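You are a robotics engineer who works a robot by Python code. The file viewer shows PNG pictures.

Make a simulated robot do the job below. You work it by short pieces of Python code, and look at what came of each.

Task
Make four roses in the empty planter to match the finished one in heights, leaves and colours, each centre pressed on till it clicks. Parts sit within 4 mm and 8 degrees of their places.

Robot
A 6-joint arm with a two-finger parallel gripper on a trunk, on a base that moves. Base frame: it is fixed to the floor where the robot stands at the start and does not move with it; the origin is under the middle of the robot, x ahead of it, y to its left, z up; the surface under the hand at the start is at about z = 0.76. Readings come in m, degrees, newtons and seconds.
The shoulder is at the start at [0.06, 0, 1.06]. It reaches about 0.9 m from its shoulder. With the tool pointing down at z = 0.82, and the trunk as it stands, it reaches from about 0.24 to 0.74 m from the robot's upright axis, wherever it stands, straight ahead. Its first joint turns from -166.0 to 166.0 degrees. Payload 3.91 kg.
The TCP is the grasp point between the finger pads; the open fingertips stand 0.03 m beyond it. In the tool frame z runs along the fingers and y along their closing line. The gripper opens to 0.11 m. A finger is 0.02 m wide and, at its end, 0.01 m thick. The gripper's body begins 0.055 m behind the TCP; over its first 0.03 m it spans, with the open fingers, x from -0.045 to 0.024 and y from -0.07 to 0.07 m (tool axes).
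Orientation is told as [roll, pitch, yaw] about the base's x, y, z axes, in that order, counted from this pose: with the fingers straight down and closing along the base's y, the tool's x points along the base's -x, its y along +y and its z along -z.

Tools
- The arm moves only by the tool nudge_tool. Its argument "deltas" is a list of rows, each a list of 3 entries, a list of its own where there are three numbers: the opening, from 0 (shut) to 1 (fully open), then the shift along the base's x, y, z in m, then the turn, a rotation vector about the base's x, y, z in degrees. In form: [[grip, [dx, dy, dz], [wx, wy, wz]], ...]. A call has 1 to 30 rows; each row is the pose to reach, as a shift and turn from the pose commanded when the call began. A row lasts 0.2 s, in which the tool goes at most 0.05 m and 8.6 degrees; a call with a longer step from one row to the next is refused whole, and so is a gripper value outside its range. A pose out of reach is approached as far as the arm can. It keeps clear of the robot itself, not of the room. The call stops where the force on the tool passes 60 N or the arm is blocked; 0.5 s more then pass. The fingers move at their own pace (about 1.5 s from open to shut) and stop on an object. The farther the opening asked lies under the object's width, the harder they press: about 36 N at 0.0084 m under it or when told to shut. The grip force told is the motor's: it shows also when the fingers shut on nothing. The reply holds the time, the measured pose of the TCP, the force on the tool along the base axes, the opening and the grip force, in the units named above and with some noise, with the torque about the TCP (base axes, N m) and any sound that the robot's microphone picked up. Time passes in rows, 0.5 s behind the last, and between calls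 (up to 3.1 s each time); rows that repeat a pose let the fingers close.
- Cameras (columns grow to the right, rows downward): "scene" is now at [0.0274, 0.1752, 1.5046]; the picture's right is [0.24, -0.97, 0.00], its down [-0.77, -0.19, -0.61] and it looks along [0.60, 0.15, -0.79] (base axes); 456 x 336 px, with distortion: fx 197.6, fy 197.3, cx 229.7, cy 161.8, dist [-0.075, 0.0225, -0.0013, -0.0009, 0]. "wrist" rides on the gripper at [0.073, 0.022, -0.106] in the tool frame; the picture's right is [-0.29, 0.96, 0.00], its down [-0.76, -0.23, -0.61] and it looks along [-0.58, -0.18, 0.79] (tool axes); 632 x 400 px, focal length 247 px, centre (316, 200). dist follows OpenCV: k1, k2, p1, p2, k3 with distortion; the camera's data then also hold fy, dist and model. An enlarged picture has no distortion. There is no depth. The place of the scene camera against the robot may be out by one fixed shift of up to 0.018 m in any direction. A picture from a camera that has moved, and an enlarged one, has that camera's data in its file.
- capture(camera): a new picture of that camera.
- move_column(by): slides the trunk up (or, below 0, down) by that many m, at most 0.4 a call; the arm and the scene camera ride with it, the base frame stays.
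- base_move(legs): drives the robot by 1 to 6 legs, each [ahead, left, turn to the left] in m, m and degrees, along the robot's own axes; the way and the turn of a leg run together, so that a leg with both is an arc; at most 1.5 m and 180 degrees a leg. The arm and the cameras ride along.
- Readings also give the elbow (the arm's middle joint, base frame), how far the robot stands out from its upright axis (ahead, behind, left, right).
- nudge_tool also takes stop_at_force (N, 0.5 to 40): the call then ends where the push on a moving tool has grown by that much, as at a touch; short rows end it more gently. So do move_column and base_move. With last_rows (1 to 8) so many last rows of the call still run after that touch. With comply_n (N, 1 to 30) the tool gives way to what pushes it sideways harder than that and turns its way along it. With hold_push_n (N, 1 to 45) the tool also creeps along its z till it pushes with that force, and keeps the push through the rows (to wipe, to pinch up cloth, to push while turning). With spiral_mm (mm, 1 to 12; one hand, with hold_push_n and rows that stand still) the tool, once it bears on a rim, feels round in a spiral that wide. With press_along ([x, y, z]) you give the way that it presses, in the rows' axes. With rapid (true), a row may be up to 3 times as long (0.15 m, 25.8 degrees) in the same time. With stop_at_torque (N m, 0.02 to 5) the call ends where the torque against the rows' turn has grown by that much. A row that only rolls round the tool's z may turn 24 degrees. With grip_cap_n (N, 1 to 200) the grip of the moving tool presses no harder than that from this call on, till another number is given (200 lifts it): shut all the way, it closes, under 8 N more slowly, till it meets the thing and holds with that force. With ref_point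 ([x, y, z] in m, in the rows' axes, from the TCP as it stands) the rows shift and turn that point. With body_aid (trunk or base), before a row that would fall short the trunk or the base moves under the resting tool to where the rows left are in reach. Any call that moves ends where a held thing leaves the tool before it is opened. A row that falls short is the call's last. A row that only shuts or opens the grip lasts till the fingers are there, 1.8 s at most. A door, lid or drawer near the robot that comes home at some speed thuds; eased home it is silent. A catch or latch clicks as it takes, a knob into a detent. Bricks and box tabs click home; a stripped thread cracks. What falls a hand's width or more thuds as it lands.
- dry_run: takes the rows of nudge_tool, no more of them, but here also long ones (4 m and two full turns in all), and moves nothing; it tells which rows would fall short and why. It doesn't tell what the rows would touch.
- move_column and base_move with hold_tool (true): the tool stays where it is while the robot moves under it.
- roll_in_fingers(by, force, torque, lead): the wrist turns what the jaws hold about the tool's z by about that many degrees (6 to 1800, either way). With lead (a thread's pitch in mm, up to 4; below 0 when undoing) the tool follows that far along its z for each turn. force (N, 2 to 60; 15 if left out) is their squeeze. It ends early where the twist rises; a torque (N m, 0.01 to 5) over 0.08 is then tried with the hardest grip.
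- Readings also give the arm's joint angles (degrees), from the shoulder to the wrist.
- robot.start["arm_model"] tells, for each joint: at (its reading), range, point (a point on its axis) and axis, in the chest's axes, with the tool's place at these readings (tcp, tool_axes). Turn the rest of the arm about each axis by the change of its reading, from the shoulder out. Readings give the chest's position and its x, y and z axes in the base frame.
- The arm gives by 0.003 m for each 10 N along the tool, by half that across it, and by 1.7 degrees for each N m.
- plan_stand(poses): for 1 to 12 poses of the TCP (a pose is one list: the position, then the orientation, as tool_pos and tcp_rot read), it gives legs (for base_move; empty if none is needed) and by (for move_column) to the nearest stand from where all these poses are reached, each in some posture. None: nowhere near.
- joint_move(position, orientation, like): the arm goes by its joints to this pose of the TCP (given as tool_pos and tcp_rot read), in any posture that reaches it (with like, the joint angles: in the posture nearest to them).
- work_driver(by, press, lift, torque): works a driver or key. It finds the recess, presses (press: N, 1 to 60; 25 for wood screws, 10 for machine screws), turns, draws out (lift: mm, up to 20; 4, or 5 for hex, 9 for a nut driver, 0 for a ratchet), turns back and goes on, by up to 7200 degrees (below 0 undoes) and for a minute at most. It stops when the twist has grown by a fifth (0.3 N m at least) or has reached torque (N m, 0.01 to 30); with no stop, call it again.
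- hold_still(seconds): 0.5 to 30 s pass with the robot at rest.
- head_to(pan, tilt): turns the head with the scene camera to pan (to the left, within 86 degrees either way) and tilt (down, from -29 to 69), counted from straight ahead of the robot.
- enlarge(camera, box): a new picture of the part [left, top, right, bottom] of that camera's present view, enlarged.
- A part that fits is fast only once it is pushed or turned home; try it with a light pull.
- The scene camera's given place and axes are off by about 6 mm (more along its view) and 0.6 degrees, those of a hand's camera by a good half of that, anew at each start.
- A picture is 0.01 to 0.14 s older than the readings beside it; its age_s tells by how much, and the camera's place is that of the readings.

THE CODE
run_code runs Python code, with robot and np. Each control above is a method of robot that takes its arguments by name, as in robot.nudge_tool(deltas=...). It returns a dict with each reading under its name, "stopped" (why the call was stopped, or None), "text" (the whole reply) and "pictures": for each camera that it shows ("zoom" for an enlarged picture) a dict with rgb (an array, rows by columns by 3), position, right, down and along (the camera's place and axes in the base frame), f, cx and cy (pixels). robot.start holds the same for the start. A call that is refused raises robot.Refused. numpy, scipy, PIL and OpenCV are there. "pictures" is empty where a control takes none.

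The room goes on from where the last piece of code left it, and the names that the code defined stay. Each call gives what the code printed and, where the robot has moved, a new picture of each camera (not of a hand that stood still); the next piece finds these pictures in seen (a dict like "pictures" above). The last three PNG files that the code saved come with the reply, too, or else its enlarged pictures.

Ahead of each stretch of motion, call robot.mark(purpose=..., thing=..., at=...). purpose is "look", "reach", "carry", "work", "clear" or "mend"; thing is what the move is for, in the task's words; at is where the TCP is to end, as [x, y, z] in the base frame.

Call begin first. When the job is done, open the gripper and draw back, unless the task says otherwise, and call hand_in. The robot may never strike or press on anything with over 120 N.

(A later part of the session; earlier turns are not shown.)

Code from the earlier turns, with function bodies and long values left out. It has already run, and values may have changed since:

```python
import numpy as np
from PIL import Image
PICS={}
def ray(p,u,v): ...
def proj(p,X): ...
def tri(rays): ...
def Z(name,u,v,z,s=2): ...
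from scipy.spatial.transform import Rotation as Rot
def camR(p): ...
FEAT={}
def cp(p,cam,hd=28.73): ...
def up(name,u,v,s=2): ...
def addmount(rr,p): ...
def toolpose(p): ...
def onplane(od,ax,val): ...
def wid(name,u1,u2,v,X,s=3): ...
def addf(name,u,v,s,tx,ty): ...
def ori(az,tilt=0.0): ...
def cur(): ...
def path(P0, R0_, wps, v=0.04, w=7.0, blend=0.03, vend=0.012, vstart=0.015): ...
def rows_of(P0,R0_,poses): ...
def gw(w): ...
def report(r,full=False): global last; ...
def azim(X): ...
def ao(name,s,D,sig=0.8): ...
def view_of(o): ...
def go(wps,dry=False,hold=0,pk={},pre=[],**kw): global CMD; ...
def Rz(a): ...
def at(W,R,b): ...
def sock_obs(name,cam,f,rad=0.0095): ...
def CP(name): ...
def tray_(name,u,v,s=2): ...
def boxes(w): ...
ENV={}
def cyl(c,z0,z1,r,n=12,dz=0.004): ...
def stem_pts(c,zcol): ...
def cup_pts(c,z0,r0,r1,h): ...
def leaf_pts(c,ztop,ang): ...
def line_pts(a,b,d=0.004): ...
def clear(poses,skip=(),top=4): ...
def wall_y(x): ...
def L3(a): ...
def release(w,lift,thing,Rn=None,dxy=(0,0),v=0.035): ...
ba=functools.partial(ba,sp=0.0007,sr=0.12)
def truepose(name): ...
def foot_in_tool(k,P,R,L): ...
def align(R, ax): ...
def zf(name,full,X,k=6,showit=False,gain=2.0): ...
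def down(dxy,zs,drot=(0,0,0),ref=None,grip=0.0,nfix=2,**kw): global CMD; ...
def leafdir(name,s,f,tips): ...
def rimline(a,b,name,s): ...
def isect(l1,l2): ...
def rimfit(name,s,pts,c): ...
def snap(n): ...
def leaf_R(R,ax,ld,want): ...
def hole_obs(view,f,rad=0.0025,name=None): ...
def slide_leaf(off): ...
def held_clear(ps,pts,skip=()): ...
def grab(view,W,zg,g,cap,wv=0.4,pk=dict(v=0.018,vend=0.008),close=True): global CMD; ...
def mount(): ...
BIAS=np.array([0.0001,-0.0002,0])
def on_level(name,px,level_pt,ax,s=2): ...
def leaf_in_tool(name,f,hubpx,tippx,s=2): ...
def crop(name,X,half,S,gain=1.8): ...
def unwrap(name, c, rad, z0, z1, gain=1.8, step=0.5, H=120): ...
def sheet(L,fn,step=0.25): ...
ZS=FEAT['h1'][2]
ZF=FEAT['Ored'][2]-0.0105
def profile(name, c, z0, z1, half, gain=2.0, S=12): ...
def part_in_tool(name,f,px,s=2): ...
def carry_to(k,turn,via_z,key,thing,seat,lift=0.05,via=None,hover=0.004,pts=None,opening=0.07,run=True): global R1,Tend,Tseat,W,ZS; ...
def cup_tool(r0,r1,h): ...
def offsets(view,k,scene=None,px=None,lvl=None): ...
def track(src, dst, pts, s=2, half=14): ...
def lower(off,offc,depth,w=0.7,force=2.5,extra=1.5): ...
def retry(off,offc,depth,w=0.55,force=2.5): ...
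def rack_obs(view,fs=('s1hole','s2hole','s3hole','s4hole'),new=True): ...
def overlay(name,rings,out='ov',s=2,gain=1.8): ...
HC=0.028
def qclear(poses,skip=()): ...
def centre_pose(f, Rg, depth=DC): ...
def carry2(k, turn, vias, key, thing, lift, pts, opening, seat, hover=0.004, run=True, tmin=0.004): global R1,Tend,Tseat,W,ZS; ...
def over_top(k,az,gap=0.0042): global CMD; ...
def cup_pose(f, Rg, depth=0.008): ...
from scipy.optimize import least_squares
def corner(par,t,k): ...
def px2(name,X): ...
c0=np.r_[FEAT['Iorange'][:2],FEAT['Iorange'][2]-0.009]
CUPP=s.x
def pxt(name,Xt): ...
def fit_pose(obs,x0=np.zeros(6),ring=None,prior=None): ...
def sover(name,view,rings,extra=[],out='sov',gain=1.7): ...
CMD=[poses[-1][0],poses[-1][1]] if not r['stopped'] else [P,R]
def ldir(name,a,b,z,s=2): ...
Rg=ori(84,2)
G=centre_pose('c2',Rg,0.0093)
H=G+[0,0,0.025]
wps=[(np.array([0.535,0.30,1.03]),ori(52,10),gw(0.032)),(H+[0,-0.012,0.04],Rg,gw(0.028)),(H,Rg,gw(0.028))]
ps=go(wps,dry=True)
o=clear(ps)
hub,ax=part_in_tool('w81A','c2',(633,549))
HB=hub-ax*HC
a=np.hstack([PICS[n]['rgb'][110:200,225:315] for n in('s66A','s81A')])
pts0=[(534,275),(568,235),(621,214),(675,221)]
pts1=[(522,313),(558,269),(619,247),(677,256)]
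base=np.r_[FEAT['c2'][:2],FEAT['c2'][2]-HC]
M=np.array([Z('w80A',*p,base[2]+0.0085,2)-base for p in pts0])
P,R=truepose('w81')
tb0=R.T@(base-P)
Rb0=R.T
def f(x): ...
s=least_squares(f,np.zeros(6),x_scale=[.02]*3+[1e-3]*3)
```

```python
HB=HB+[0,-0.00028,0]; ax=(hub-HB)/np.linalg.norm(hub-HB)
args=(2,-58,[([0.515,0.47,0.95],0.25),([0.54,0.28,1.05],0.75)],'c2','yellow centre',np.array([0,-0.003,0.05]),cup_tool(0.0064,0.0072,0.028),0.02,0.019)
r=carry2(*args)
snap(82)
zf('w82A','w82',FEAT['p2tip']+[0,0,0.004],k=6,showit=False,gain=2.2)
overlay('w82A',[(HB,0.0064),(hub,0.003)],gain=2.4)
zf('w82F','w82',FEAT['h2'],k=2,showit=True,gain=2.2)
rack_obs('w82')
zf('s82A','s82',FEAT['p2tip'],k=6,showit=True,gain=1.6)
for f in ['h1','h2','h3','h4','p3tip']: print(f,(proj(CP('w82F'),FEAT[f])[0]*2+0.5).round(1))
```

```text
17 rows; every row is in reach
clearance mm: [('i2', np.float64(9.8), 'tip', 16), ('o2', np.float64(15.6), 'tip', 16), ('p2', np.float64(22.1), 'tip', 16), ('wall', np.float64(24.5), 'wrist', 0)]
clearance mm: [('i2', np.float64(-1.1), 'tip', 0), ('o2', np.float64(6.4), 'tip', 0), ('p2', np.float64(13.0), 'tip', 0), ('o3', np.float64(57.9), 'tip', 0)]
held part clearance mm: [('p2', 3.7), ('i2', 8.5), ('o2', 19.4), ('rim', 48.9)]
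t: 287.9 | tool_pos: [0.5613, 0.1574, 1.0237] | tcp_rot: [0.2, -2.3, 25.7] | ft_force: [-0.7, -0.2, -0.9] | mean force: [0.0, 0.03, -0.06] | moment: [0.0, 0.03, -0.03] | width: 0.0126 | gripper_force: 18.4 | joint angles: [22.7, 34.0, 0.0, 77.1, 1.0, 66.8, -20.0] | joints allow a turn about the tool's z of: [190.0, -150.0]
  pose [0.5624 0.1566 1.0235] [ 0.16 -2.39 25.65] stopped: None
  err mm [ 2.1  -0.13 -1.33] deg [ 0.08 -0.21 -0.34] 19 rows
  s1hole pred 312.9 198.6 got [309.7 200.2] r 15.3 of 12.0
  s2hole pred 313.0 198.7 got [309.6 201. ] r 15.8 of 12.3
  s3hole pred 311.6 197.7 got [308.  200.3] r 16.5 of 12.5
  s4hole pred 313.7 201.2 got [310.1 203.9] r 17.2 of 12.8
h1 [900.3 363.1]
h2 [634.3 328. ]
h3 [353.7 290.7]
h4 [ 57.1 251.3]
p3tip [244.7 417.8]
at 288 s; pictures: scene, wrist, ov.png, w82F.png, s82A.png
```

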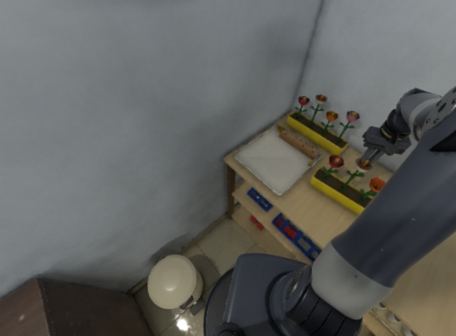

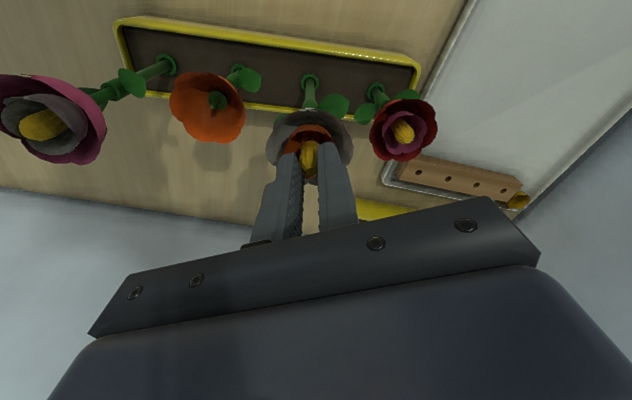

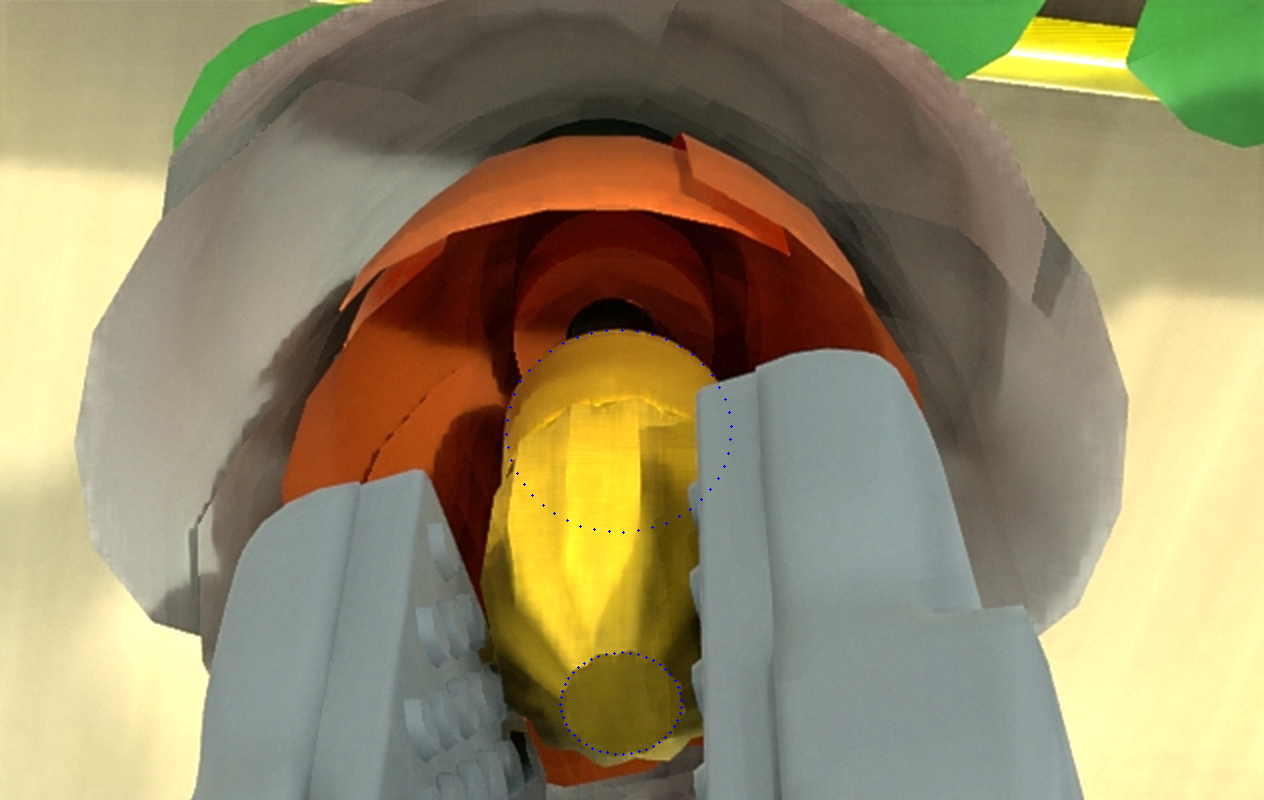

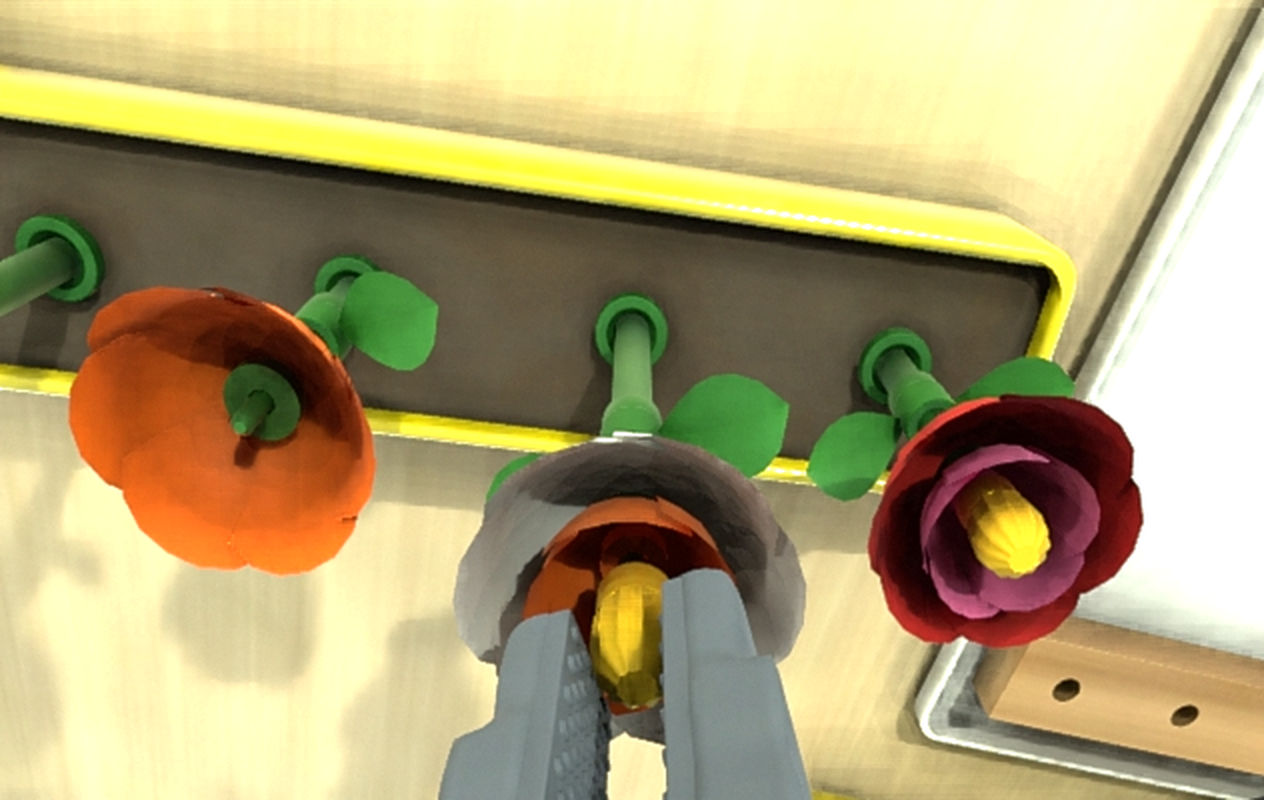

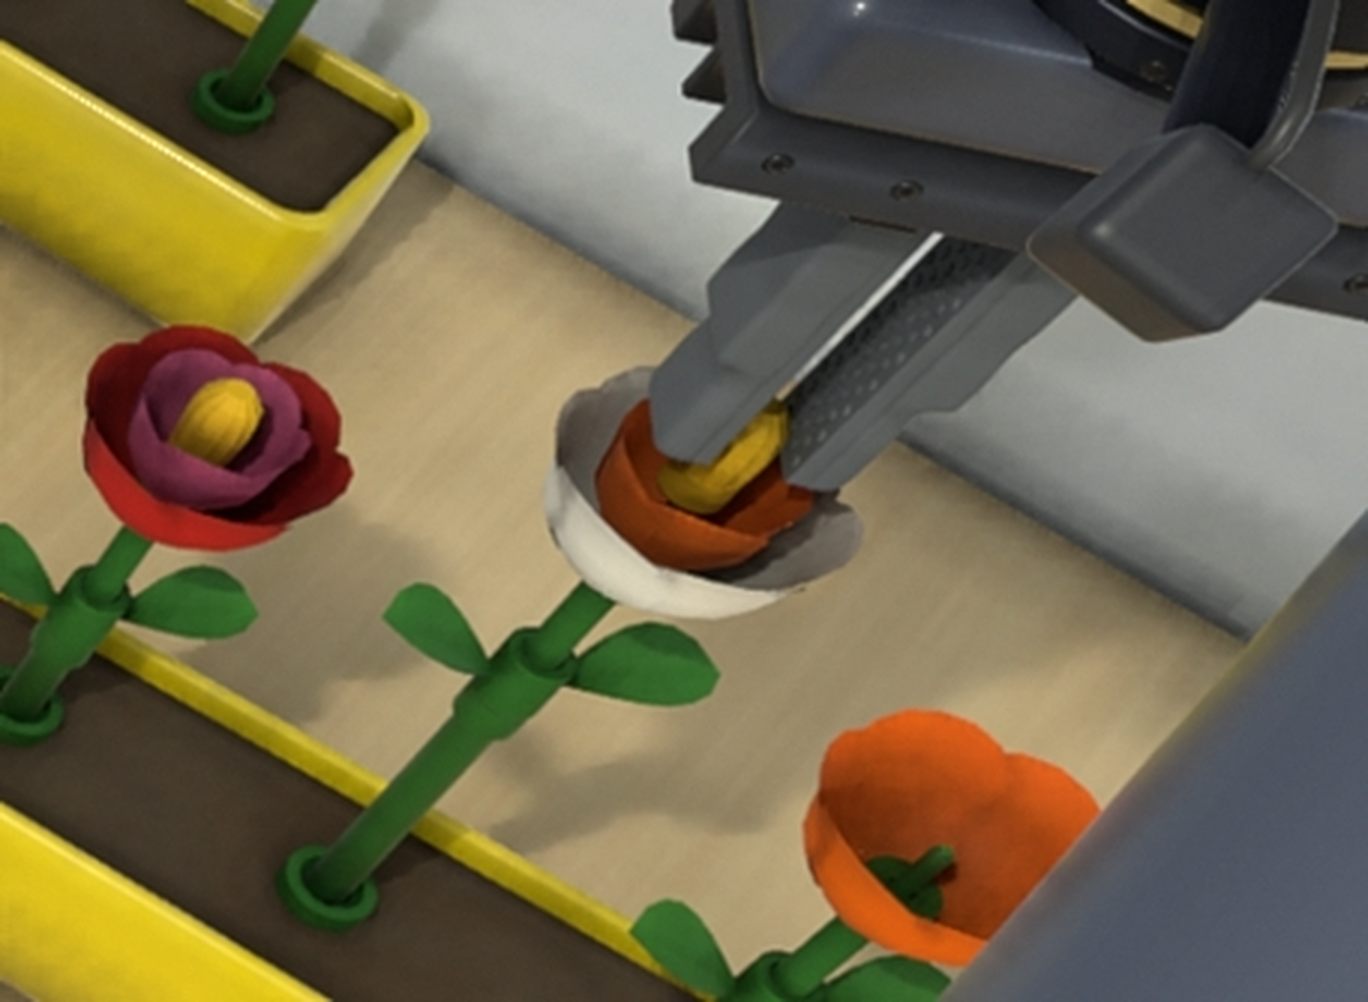

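```python
ao('w82F',2,{'h2':(631,334),'h1':(895,367),'h4':(58,259),'p3tip':(242,426)},0.6); ba(verbose=False)
off,offc=offsets('w82',2)
for z in (0.1467,0.1475): print('tip at hub level',Z('w82A',614,340,ZS+z,2))
Pt,Rt_=truepose('w82'); print('HB',Pt+Rt_@HB,[FEAT[f] for f in('h2','p2sh','p2tip')])
# how the true pose lay against the commanded one so far
```

```text
true-cmd [ 0.81  0.44 -1.08] offset seen [0.29 0.72 3.14] commanded [-0.53  0.    4.21]
tip at hub level [0.5629 0.158  0.9634]
tip at hub level [0.5625 0.158  0.9642]
HB [0.5629 0.1583 0.9751] [array([0.5621, 0.1575, 0.8166]), array([0.563 , 0.1574, 0.9458]), array([0.5627, 0.1577, 0.97  ])]
at 288 s; pictures: none, as the robot has not moved
```

```python
off[:2]=[0.00025,0.0005]
r=lower(off,offc,7.5,w=0.55,force=2.5,extra=0.5)
snap(83)
zf('w83A','w83',FEAT['p2tip']+[0,0,0.008],k=6,showit=False,gain=2.2)
overlay('w83A',[(HB,0.0064),(hub,0.003)],gain=2.4)
zf('s83A','s83',FEAT['p2tip'],k=6,showit=True,gain=1.8)
```

```text
t: 289.7 | tool_pos: [0.5623, 0.1576, 1.0134] | tcp_rot: [0.2, -2.3, 25.7] | ft_force: [-0.3, -0.9, 0.6] | moment: [-0.03, 0.01, 0.0] | width: 0.0126 | gripper_force: 19.3 | joint angles: [22.7, 34.8, 0.0, 77.9, 1.1, 65.1, -20.1] | joints allow a turn about the tool's z of: [190.0, -150.0]
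  pose [0.5607 0.1565 1.0133] [ 0.23 -2.29 25.58] stopped: None
  err mm [ 0.29 -0.02  0.12] deg [ 0.1  -0.08 -0.41] 7 rows
part bottom above socket top, mm 148.0010391941089 [0.5624 0.1575 0.9647]
at 290 s; pictures: scene, wrist, ov.png, s83A.png
```

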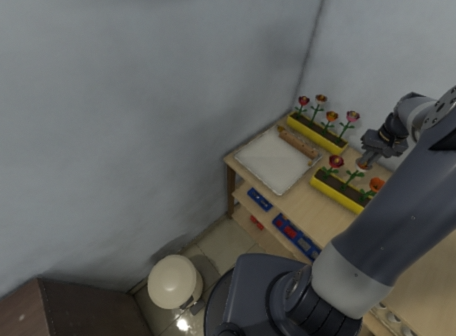

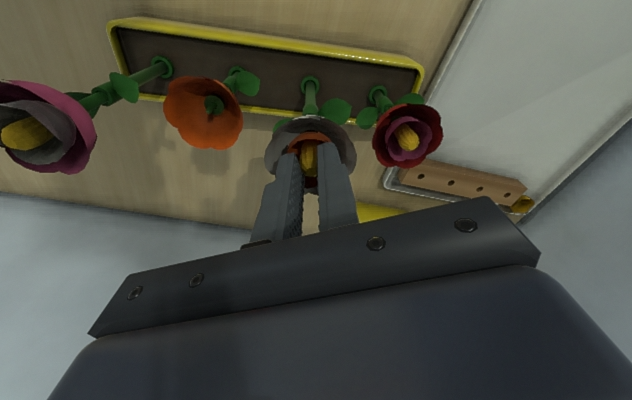

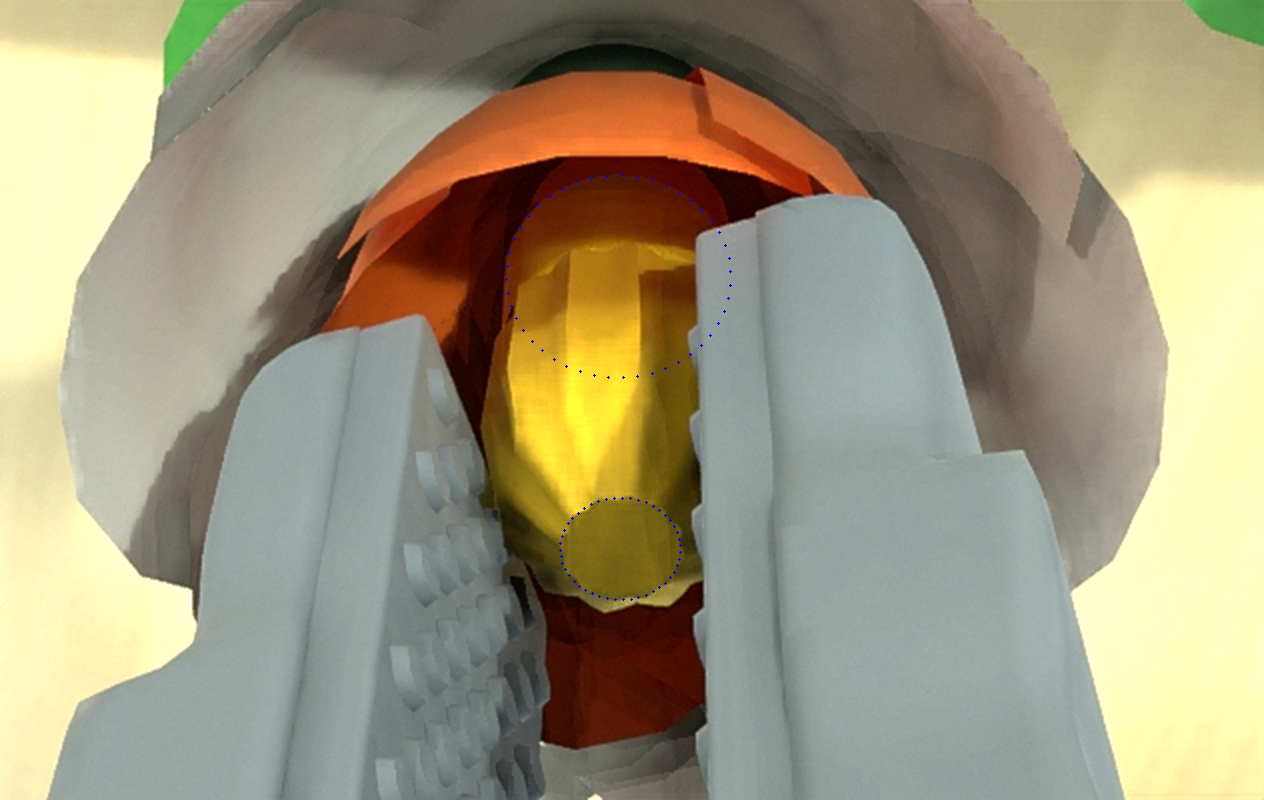

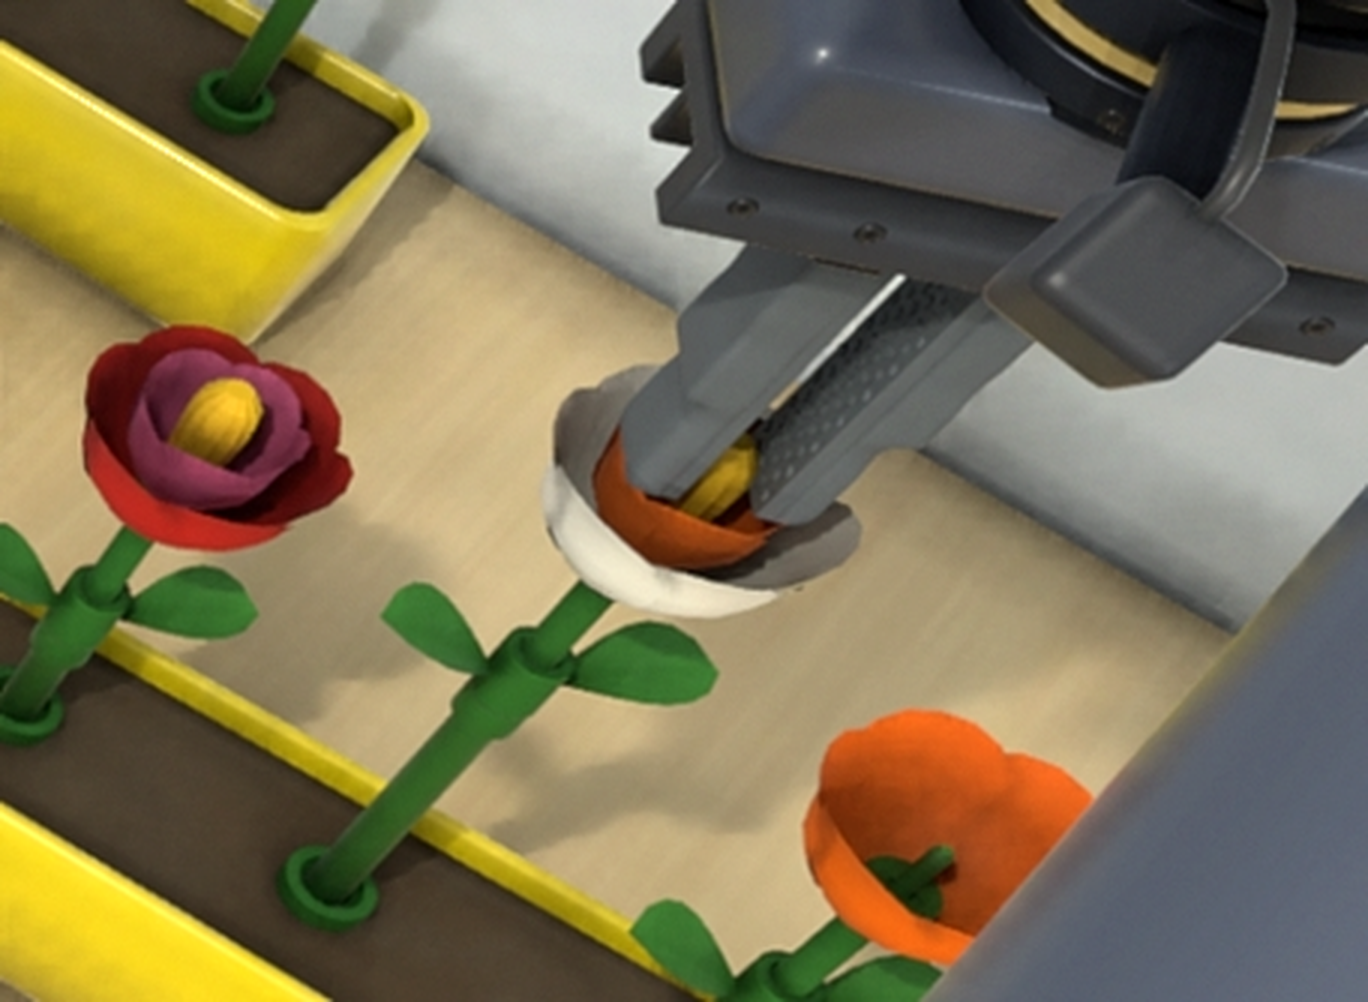

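```python
r=over_top(2,25)
r=down((0,0),-np.array([2.5,4.5,6,7.5,9,10.5,12,13])*1e-3,stop_at_force=18)
print(r.get('heard'))
snap(84)
zf('w84A','w84',FEAT['p2tip']+[0,0,0.012],k=6,showit=True,gain=2.2)
```

```text
fingertip shift mm [ 0.5749  0.6989 14.0044]
t: 292.3 | tool_pos: [0.5613, 0.1565, 1.0263] | tcp_rot: [-0.1, 0.1, 24.7] | ft_force: [-0.4, 0.1, -0.2] | mean force: [-0.02, 0.02, 0.04] | moment: [-0.04, 0.01, 0.0] | width: 0.0001 | gripper_force: 14.6 | joint angles: [22.2, 35.1, 0.0, 74.9, -0.1, 70.1, -18.2] | joints allow a turn about the tool's z of: [190.0, -150.0]
  pose [0.5617 0.1566 1.0264] [-0.11  0.15 24.7 ] stopped: None
t: 294.8 | tool_pos: [0.5642, 0.159, 1.0223] | tcp_rot: [-0.4, -0.4, 24.7] | ft_force: [-0.5, -0.1, 2.5] | moment: [0.01, 0.01, -0.01] | width: 0.0001 | gripper_force: 14.3 | joint angles: [22.1, 35.3, 0.0, 75.1, -0.2, 69.1, -18.0] | joints allow a turn about the tool's z of: [190.0, -150.0] | heard: snap | stopped in row 8: the force on the tool changed by as much as was asked; the commanded pose now lies on the row's line, as far along as the tool got
  pose [0.5638 0.1589 1.0226] [-0.34 -0.41 24.6 ] stopped: stopped in row 8: the force on the tool changed by as much as was asked; the commanded pose now lies on the row's line, as far along as the tool got
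  err mm [1.82 1.17 8.33] deg [-0.14 -0.51 -0.41] 8 rows
snap
at 295 s; pictures: scene, wrist, w84A.png
```

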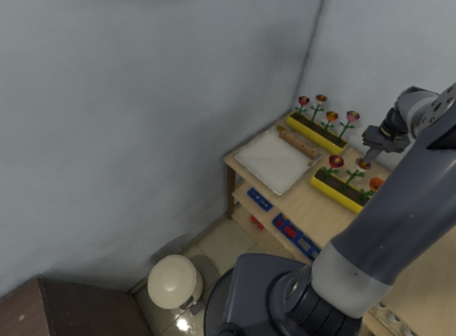

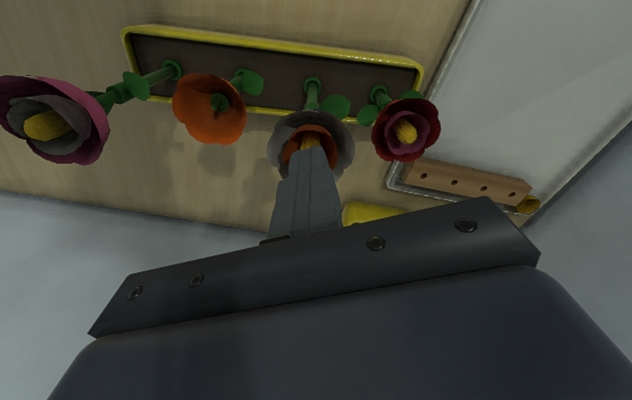

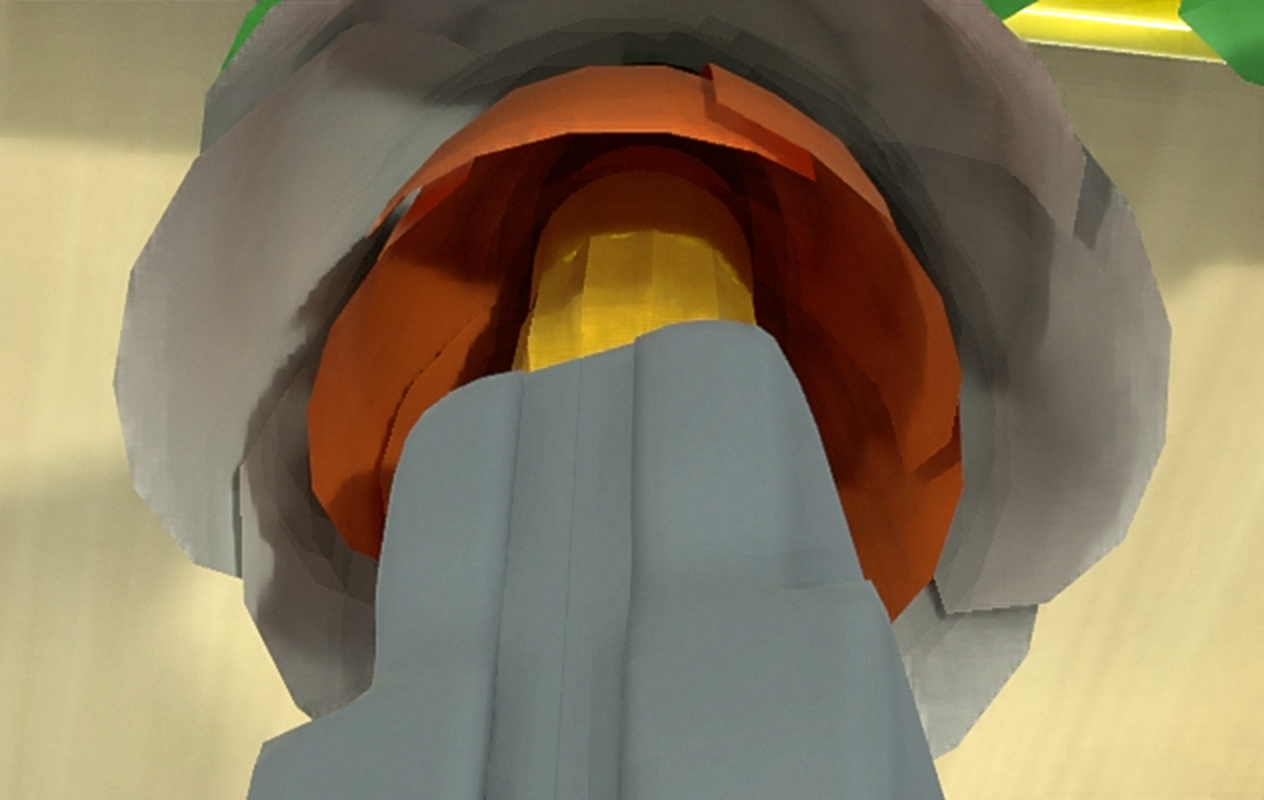

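```python
ENV['k2']=cyl(FEAT['h2'][:2],ZS+0.149,ZS+0.178,0.0072)
P0,Rc=CMD
robot.mark(purpose='clear',thing='yellow centre',at=L3(P0+[0,0,0.028]))
r=go([(P0+[0,0,0.008],Rc,0.0),(P0+[0,0,0.028],Rc,gw(0.02))],pk=dict(v=0.035,vstart=0.012,vend=0.03))
snap(85)
zf('w85A','w85',FEAT['p2tip']+[0,0,0.012],k=6,showit=True,gain=2.2)
# yellow cup from its petal corners
def fitcup(obs,x0):
    def f(x):
        Rr=Rz(x[2]); c=np.r_[x[:2],c0[2]]
        return np.concatenate([min((px2(n,c+Rr@corner(CUPP,t,k))-uv for k in range(5)),key=np.linalg.norm) for n,t,uv in obs])
    best=min((least_squares(f,[x0[0],x0[1],a],x_scale=[1e-3,1e-3,3]) for a in range(0,72,12)),key=lambda s:s.cost)
    print(best.x,f(best.x).round(1)); return best.x
xy=fitcup([('w80C','A',(752,417)),('w80C','A',(365,362)),('w80C','B',(489,468)),('w81C','A',(497,418)),('w81C','A',(173,380)),('w81C','B',(286,456)),('w54E','B',(763,460)),('w73C','A',(396,438)),('w73C','B',(5,518))],FEAT['Iyellow'])
def ray2(n,uv): return ray(CP(n),(uv[0]+.5)/2-.5,(uv[1]+.5)/2-.5)
print('rack near top',tri([ray2('w80C',(650,217)),ray2('w81C',(395,272)),ray2('w54E',(648,187))]))
print('rack far top',tri([ray2('w80C',(333,318)),ray2('w81C',(137,348)),ray2('w54E',(474,492))]))
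print({k:FEAT[k] for k in ('m1','m2','m3','m4','Iyellow')}); print({k:(ENV[k].min(0),ENV[k].max(0)) for k in ('m1','m2','rack','planter','rim')}, list(ENV))
```

```text
t: 295.7 | tool_pos: [0.5638, 0.158, 1.0508] | tcp_rot: [-0.4, -0.4, 24.7] | ft_force: [0.3, 0.5, 0.1] | moment: [0.0, -0.01, -0.01] | width: 0.02 | gripper_force: 0.1 | joint angles: [22.0, 33.5, 0.0, 72.8, -0.2, 73.2, -18.0] | joints allow a turn about the tool's z of: [190.0, -150.0]
  pose [0.5637 0.1581 1.0505] [-0.36 -0.41 24.61] stopped: None
  err mm [ 1.73  0.36 -0.09] deg [-0.15 -0.52 -0.39] 2 rows
[0.7135 0.562  9.0652] [ -9.1  -2.1  30.8   8.3 -11.4   0.1  -4.8  -6.2  32.2  -1.5  -6.8  -4.2   6.4   1.1  -8.2   1.2 -12.7   0.1]
rack near top (array([0.6769, 0.544 , 0.7907]), [0.00014570917053986413, 0.0005108434512403721, 0.00039138543824724536])
rack far top (array([0.7163, 0.5401, 0.791 ]), [0.00028984760781392005, 0.0005054211789182936, 0.0003314148117638284])
{'m1': array([0.8245, 0.5268, 0.8167]), 'm2': array([0.818 , 0.4477, 0.8166]), 'm3': array([0.8099, 0.3678, 0.8167]), 'm4': array([0.8023, 0.2885, 0.8167]), 'Iyellow': array([0.7126, 0.562 , 0.772 ])}
{'m1': (array([0.804, 0.499, 0.8  ]), array([0.87 , 0.565, 0.94 ])), 'm2': (array([0.797, 0.419, 0.8  ]), array([0.863, 0.485, 0.99 ])), 'rack': (array([0.6555, 0.3245, 0.772 ]), array([0.7155, 0.5432, 0.792 ])), 'planter': (array([ 0.5233, -0.0471,  0.7775]), array([0.6052, 0.2806, 0.8175])), 'rim': (array([0.3779, 0.3039, 0.7755]), array([0.7476, 0.6319, 0.7775]))} ['wall', 'p4', 'm1', 'm2', 'm3', 'm4', 'p3', 'rim', 'rack', 'Iyellow', 'c4', 'p1', 'planter', 'l3', 'l1', 'p2', 'l2', 'l4', 'o1', 'o3', 'o4', 'o2', 'i1', 'k1', 'i4', 'k4', 'i2', 'k2']
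at 296 s; pictures: scene, wrist, w85A.png
```

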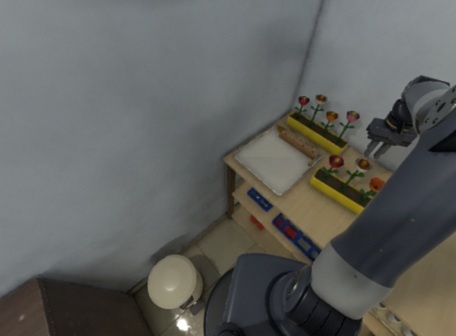

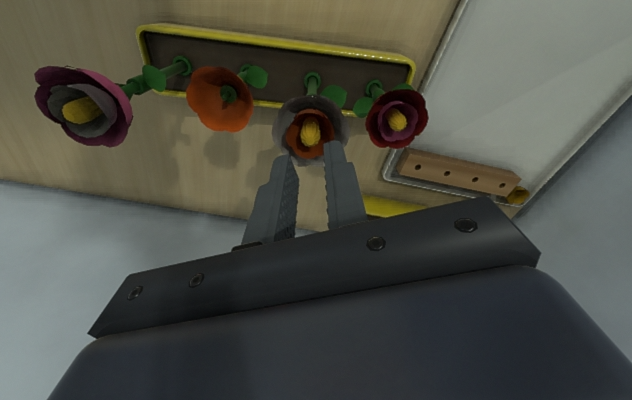

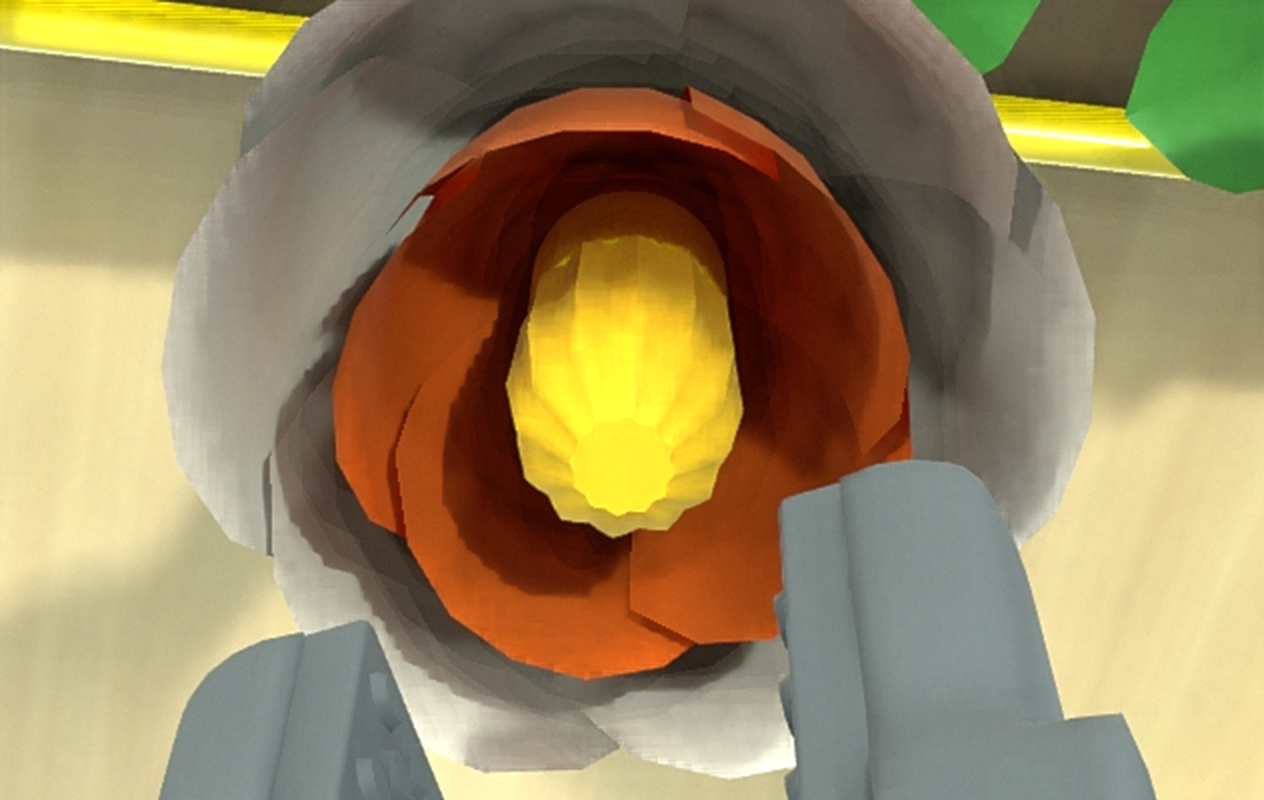

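```python
a_,b_=np.array([0.6769,0.544]),np.array([0.7163,0.5401]); u_=np.array([-0.0985,-0.9951])
ENV['rack']=np.array([[*(a_+(b_-a_)*s+u_*t),z] for s in np.linspace(0,1,21) for t in np.r_[np.arange(0,0.06,0.002),np.arange(0.06,0.22,0.006)] for z in ((0.7915,) if 0<s<1 and t>0 else np.arange(0.7655,0.792,0.002))])
FEAT['Iyellow'][:2]=[0.7131,0.562]
ENV['Iyellow']=cup_pts(FEAT['Iyellow'][:2],ZF,0.006,0.018,0.030)
# the finished planter as a box
m1,m4=FEAT['m1'][:2],FEAT['m4'][:2]; um=(m1-m4)/np.linalg.norm(m1-m4); vm=np.array([um[1],-um[0]]); cm=(m1+m4)/2
ENV['mplanter']=np.array([[*(cm+um*s+vm*t),z] for s in np.linspace(-0.166,0.166,84) for t in (-0.04,0,0.04) for z in (0.78,0.80,0.818)])
P0,Rc=CMD
def reach_ok(P,R):
    return robot.dry_run(deltas=rows_of(P0,Rc,[(P,R,0.4)]))['text'][:110]
for az in (50,55,60,65,70,75):
    for tilt in (22,26,30,34):
        Rg=ori(az,tilt); G=cup_pose('Iyellow',Rg,0.008)
        o=qclear([(G,Rg,gw(0.044))],skip=('Iyellow',))
        print(az,tilt,[(k,round(float(v[0])*1e3,1),v[1]) for k,v in sorted(o.items(),key=lambda a:a[1][0])[:3]],reach_ok(G,Rg))
```

```text
50 22 [('rack', 4.6, 'tip'), ('rim', 6.5, 'tip'), ('wall', 24.3, 'body')] would fall short: row 1 (row 1: joint 3 at its end (1 is at the shoulder); short by 0.007 m and 0.0 degrees; n
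50 26 [('rack', 4.2, 'tip'), ('rim', 6.2, 'tip'), ('wall', 29.7, 'body')] every row is in reach
50 30 [('rack', 3.6, 'tip'), ('rim', 5.6, 'tip'), ('wall', 35.1, 'body')] every row is in reach
50 34 [('rack', 2.9, 'tip'), ('rim', 5.1, 'tip'), ('wall', 39.5, 'tip')] every row is in reach
55 22 [('rim', 5.3, 'tip'), ('rack', 6.7, 'tip'), ('wall', 27.9, 'body')] would fall short: row 1 (row 1: joint 3 at its end (1 is at the shoulder); short by 0.011 m and 1.0 degrees; n
55 26 [('rim', 4.8, 'tip'), ('rack', 6.1, 'tip'), ('wall', 33.7, 'body')] every row is in reach
55 30 [('rim', 4.4, 'tip'), ('rack', 5.7, 'tip'), ('wall', 39.5, 'body')] every row is in reach
55 34 [('rim', 3.9, 'tip'), ('rack', 5.0, 'tip'), ('wall', 41.5, 'tip')] every row is in reach
60 22 [('rim', 4.2, 'tip'), ('rack', 8.5, 'tip'), ('wall', 31.9, 'body')] would fall short: row 1 (row 1: joint 3 at its end (1 is at the shoulder); short by 0.014 m and 1.0 degrees; n
60 26 [('rim', 3.5, 'tip'), ('rack', 8.1, 'tip'), ('wall', 38.0, 'body')] every row is in reach
60 30 [('rim', 2.9, 'tip'), ('rack', 7.6, 'tip'), ('mplanter', 42.1, 'finger')] every row is in reach
60 34 [('rim', 2.4, 'tip'), ('rack', 7.1, 'tip'), ('mplanter', 42.3, 'tip')] every row is in reach
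65 22 [('rim', 3.6, 'tip'), ('rack', 10.4, 'tip'), ('wall', 36.2, 'body')] would fall short: row 1 (row 1: joint 3 at its end (1 is at the shoulder); short by 0.021 m and 2.0 degrees; n
65 26 [('rim', 2.9, 'tip'), ('rack', 10.0, 'tip'), ('m1', 39.0, 'body')] every row is in reach
65 30 [('rim', 2.3, 'tip'), ('rack', 9.6, 'tip'), ('mplanter', 40.7, 'finger')] every row is in reach
65 34 [('rim', 1.8, 'tip'), ('rack', 9.2, 'tip'), ('mplanter', 41.4, 'finger')] every row is in reach
70 22 [('rim', 3.6, 'tip'), ('rack', 12.3, 'tip'), ('m1', 35.9, 'body2')] would fall short: row 1 (row 1: joint 3 at its end (1 is at the shoulder); short by 0.026 m and 2.0 degrees; n
70 26 [('rim', 3.0, 'tip'), ('rack', 11.9, 'tip'), ('m1', 37.2, 'body2')] would fall short: row 1 (row 1: joint 3 at its end (1 is at the shoulder); short by 0.011 m and 1.0 degrees; n
70 30 [('rim', 2.5, 'tip'), ('rack', 10.7, 'tip'), ('m1', 39.3, 'body')] every row is in reach
70 34 [('rim', 1.8, 'tip'), ('rack', 9.4, 'tip'), ('mplanter', 40.0, 'finger')] every row is in reach
75 22 [('rim', 3.6, 'tip'), ('rack', 11.2, 'tip'), ('m1', 35.7, 'body2')] would fall short: row 1 (row 1: joint 3 at its end (1 is at the shoulder); short by 0.034 m and 4.0 degrees; n
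75 26 [('rim', 3.0, 'tip'), ('rack', 10.0, 'tip'), ('m1', 35.8, 'body2')] would fall short: row 1 (row 1: joint 3 at its end (1 is at the shoulder); short by 0.019 m and 2.0 degrees; n
75 30 [('rim', 2.3, 'tip'), ('rack', 8.8, 'tip'), ('m1', 37.1, 'body2')] would fall short: row 1 (row 1: joint 3 at its end (1 is at the shoulder); short by 0.005 m and 1.0 degrees; t
75 34 [('rim', 1.7, 'tip'), ('rack', 7.5, 'tip'), ('mplanter', 37.9, 'body')] every row is in reach
at 296 s; pictures: scene, wrist
```

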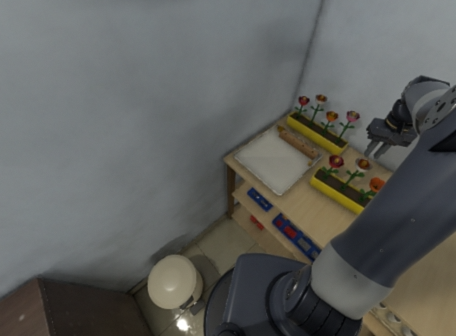

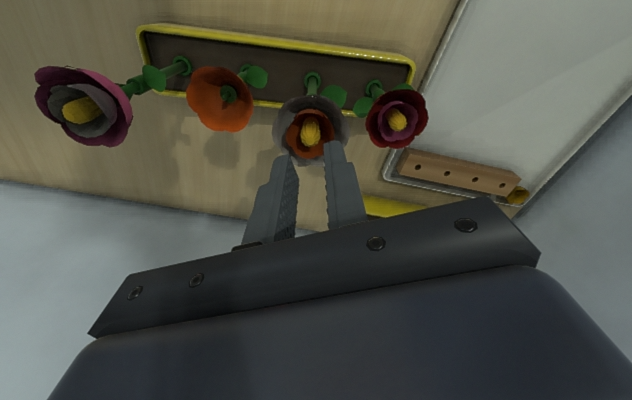

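```python
Rg=ori(56,28.5); CT=np.array([0.002,0,0.0251]); CW=lambda: np.r_[FEAT['Iyellow'][:2],c0[2]+0.0255]
G=at(CW(),Rg,CT)-BIAS; H=G+[0,0,0.025]
for az in (-9,0):
    Rp=ori(az,28.5); Gp=at(np.r_[FEAT['h3'][:2],ZS+0.1048-0.008+0.0255],Rp,CT); clear([(Gp,Rp,gw(0.042))],top=5); print(reach_ok(Gp,Rp))
wps=[(np.array([0.60,0.32,1.03]),ori(36,12),gw(0.036)),(H+[-0.006,-0.01,0.04],Rg,gw(0.046)),(H,Rg,gw(0.046))]
ps=go(wps,dry=True); o=clear(ps); clear([(G,Rg,gw(0.044))])
assert min(v[0] for v in o.values())>0.010
robot.mark(purpose='reach',thing='yellow inner petals',at=L3(G))
r=go(wps,hold=2)
snap(86)
zf('w86A','w86',FEAT['Iyellow']+[0,0,0.008],k=5,showit=True,gain=2.4)
zf('w86F','w86',FEAT['Iyellow']+[0,-0.01,0.01],k=2,showit=True,gain=2.2)
zf('s86A','s86',FEAT['Iyellow']+[0,0,0.02],k=6,showit=True,gain=1.8)
for t in 'AB': print(t,[px2('w86A',np.r_[FEAT['Iyellow'][:2],c0[2]]+Rz(xy[2])@corner(CUPP,t,k)).round() for k in range(5)])
for f in ('s1hole','m1'): print(f,px2('w86F',FEAT[f]).round(1))
```

```text
clearance mm: [('o3', np.float64(-0.8), 'tip', 0), ('o2', np.float64(12.8), 'finger', 0), ('o4', np.float64(18.4), 'finger', 0), ('l4', np.float64(19.8), 'tip', 0), ('p3', np.float64(20.3), 'tip', 0)]
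every row is in reach
clearance mm: [('o3', np.float64(-0.4), 'tip', 0), ('o2', np.float64(14.7), 'finger', 0), ('o4', np.float64(15.4), 'finger', 0), ('l4', np.float64(20.3), 'tip', 0), ('p3', np.float64(20.3), 'tip', 0)]
every row is in reach
16 rows; every row is in reach
clearance mm: [('Iyellow', np.float64(13.1), 'tip', 15), ('rack', np.float64(19.6), 'tip', 15), ('k2', np.float64(23.1), 'tip', 1), ('rim', np.float64(27.8), 'tip', 15)]
clearance mm: [('rim', np.float64(3.3), 'tip', 0), ('Iyellow', np.float64(3.3), 'tip', 0), ('rack', np.float64(8.1), 'tip', 0), ('wall', np.float64(34.8), 'body', 0)]
t: 299.7 | tool_pos: [0.7081, 0.5552, 0.8352] | tcp_rot: [0.1, -28.6, 55.9] | ft_force: [0.2, -0.2, 1.0] | mean force: [0.21, 0.03, 0.14] | moment: [0.02, -0.01, -0.02] | width: 0.0458 | gripper_force: 0.1 | joint angles: [-4.0, 86.6, 0.0, 14.5, 13.7, 52.9, -29.0] | joints allow a turn about the tool's z of: [200.0, -140.0]
  pose [0.708  0.5552 0.8364] [  0.03 -28.67  55.86] stopped: None
  err mm [ 0.73  1.46 -0.02] deg [ 0.16 -0.08 -0.13] 18 rows
A [array([558., 289.]), array([373., 494.]), array([561., 642.]), array([839., 565.]), array([870., 350.])]
B [array([757., 607.]), array([885., 425.]), array([669., 294.]), array([406., 429.]), array([488., 613.])]
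s1hole [492.8 234.3]
m1 [217.4 834.1]
at 300 s; pictures: scene, wrist, w86A.png, w86F.png, s86A.png
```

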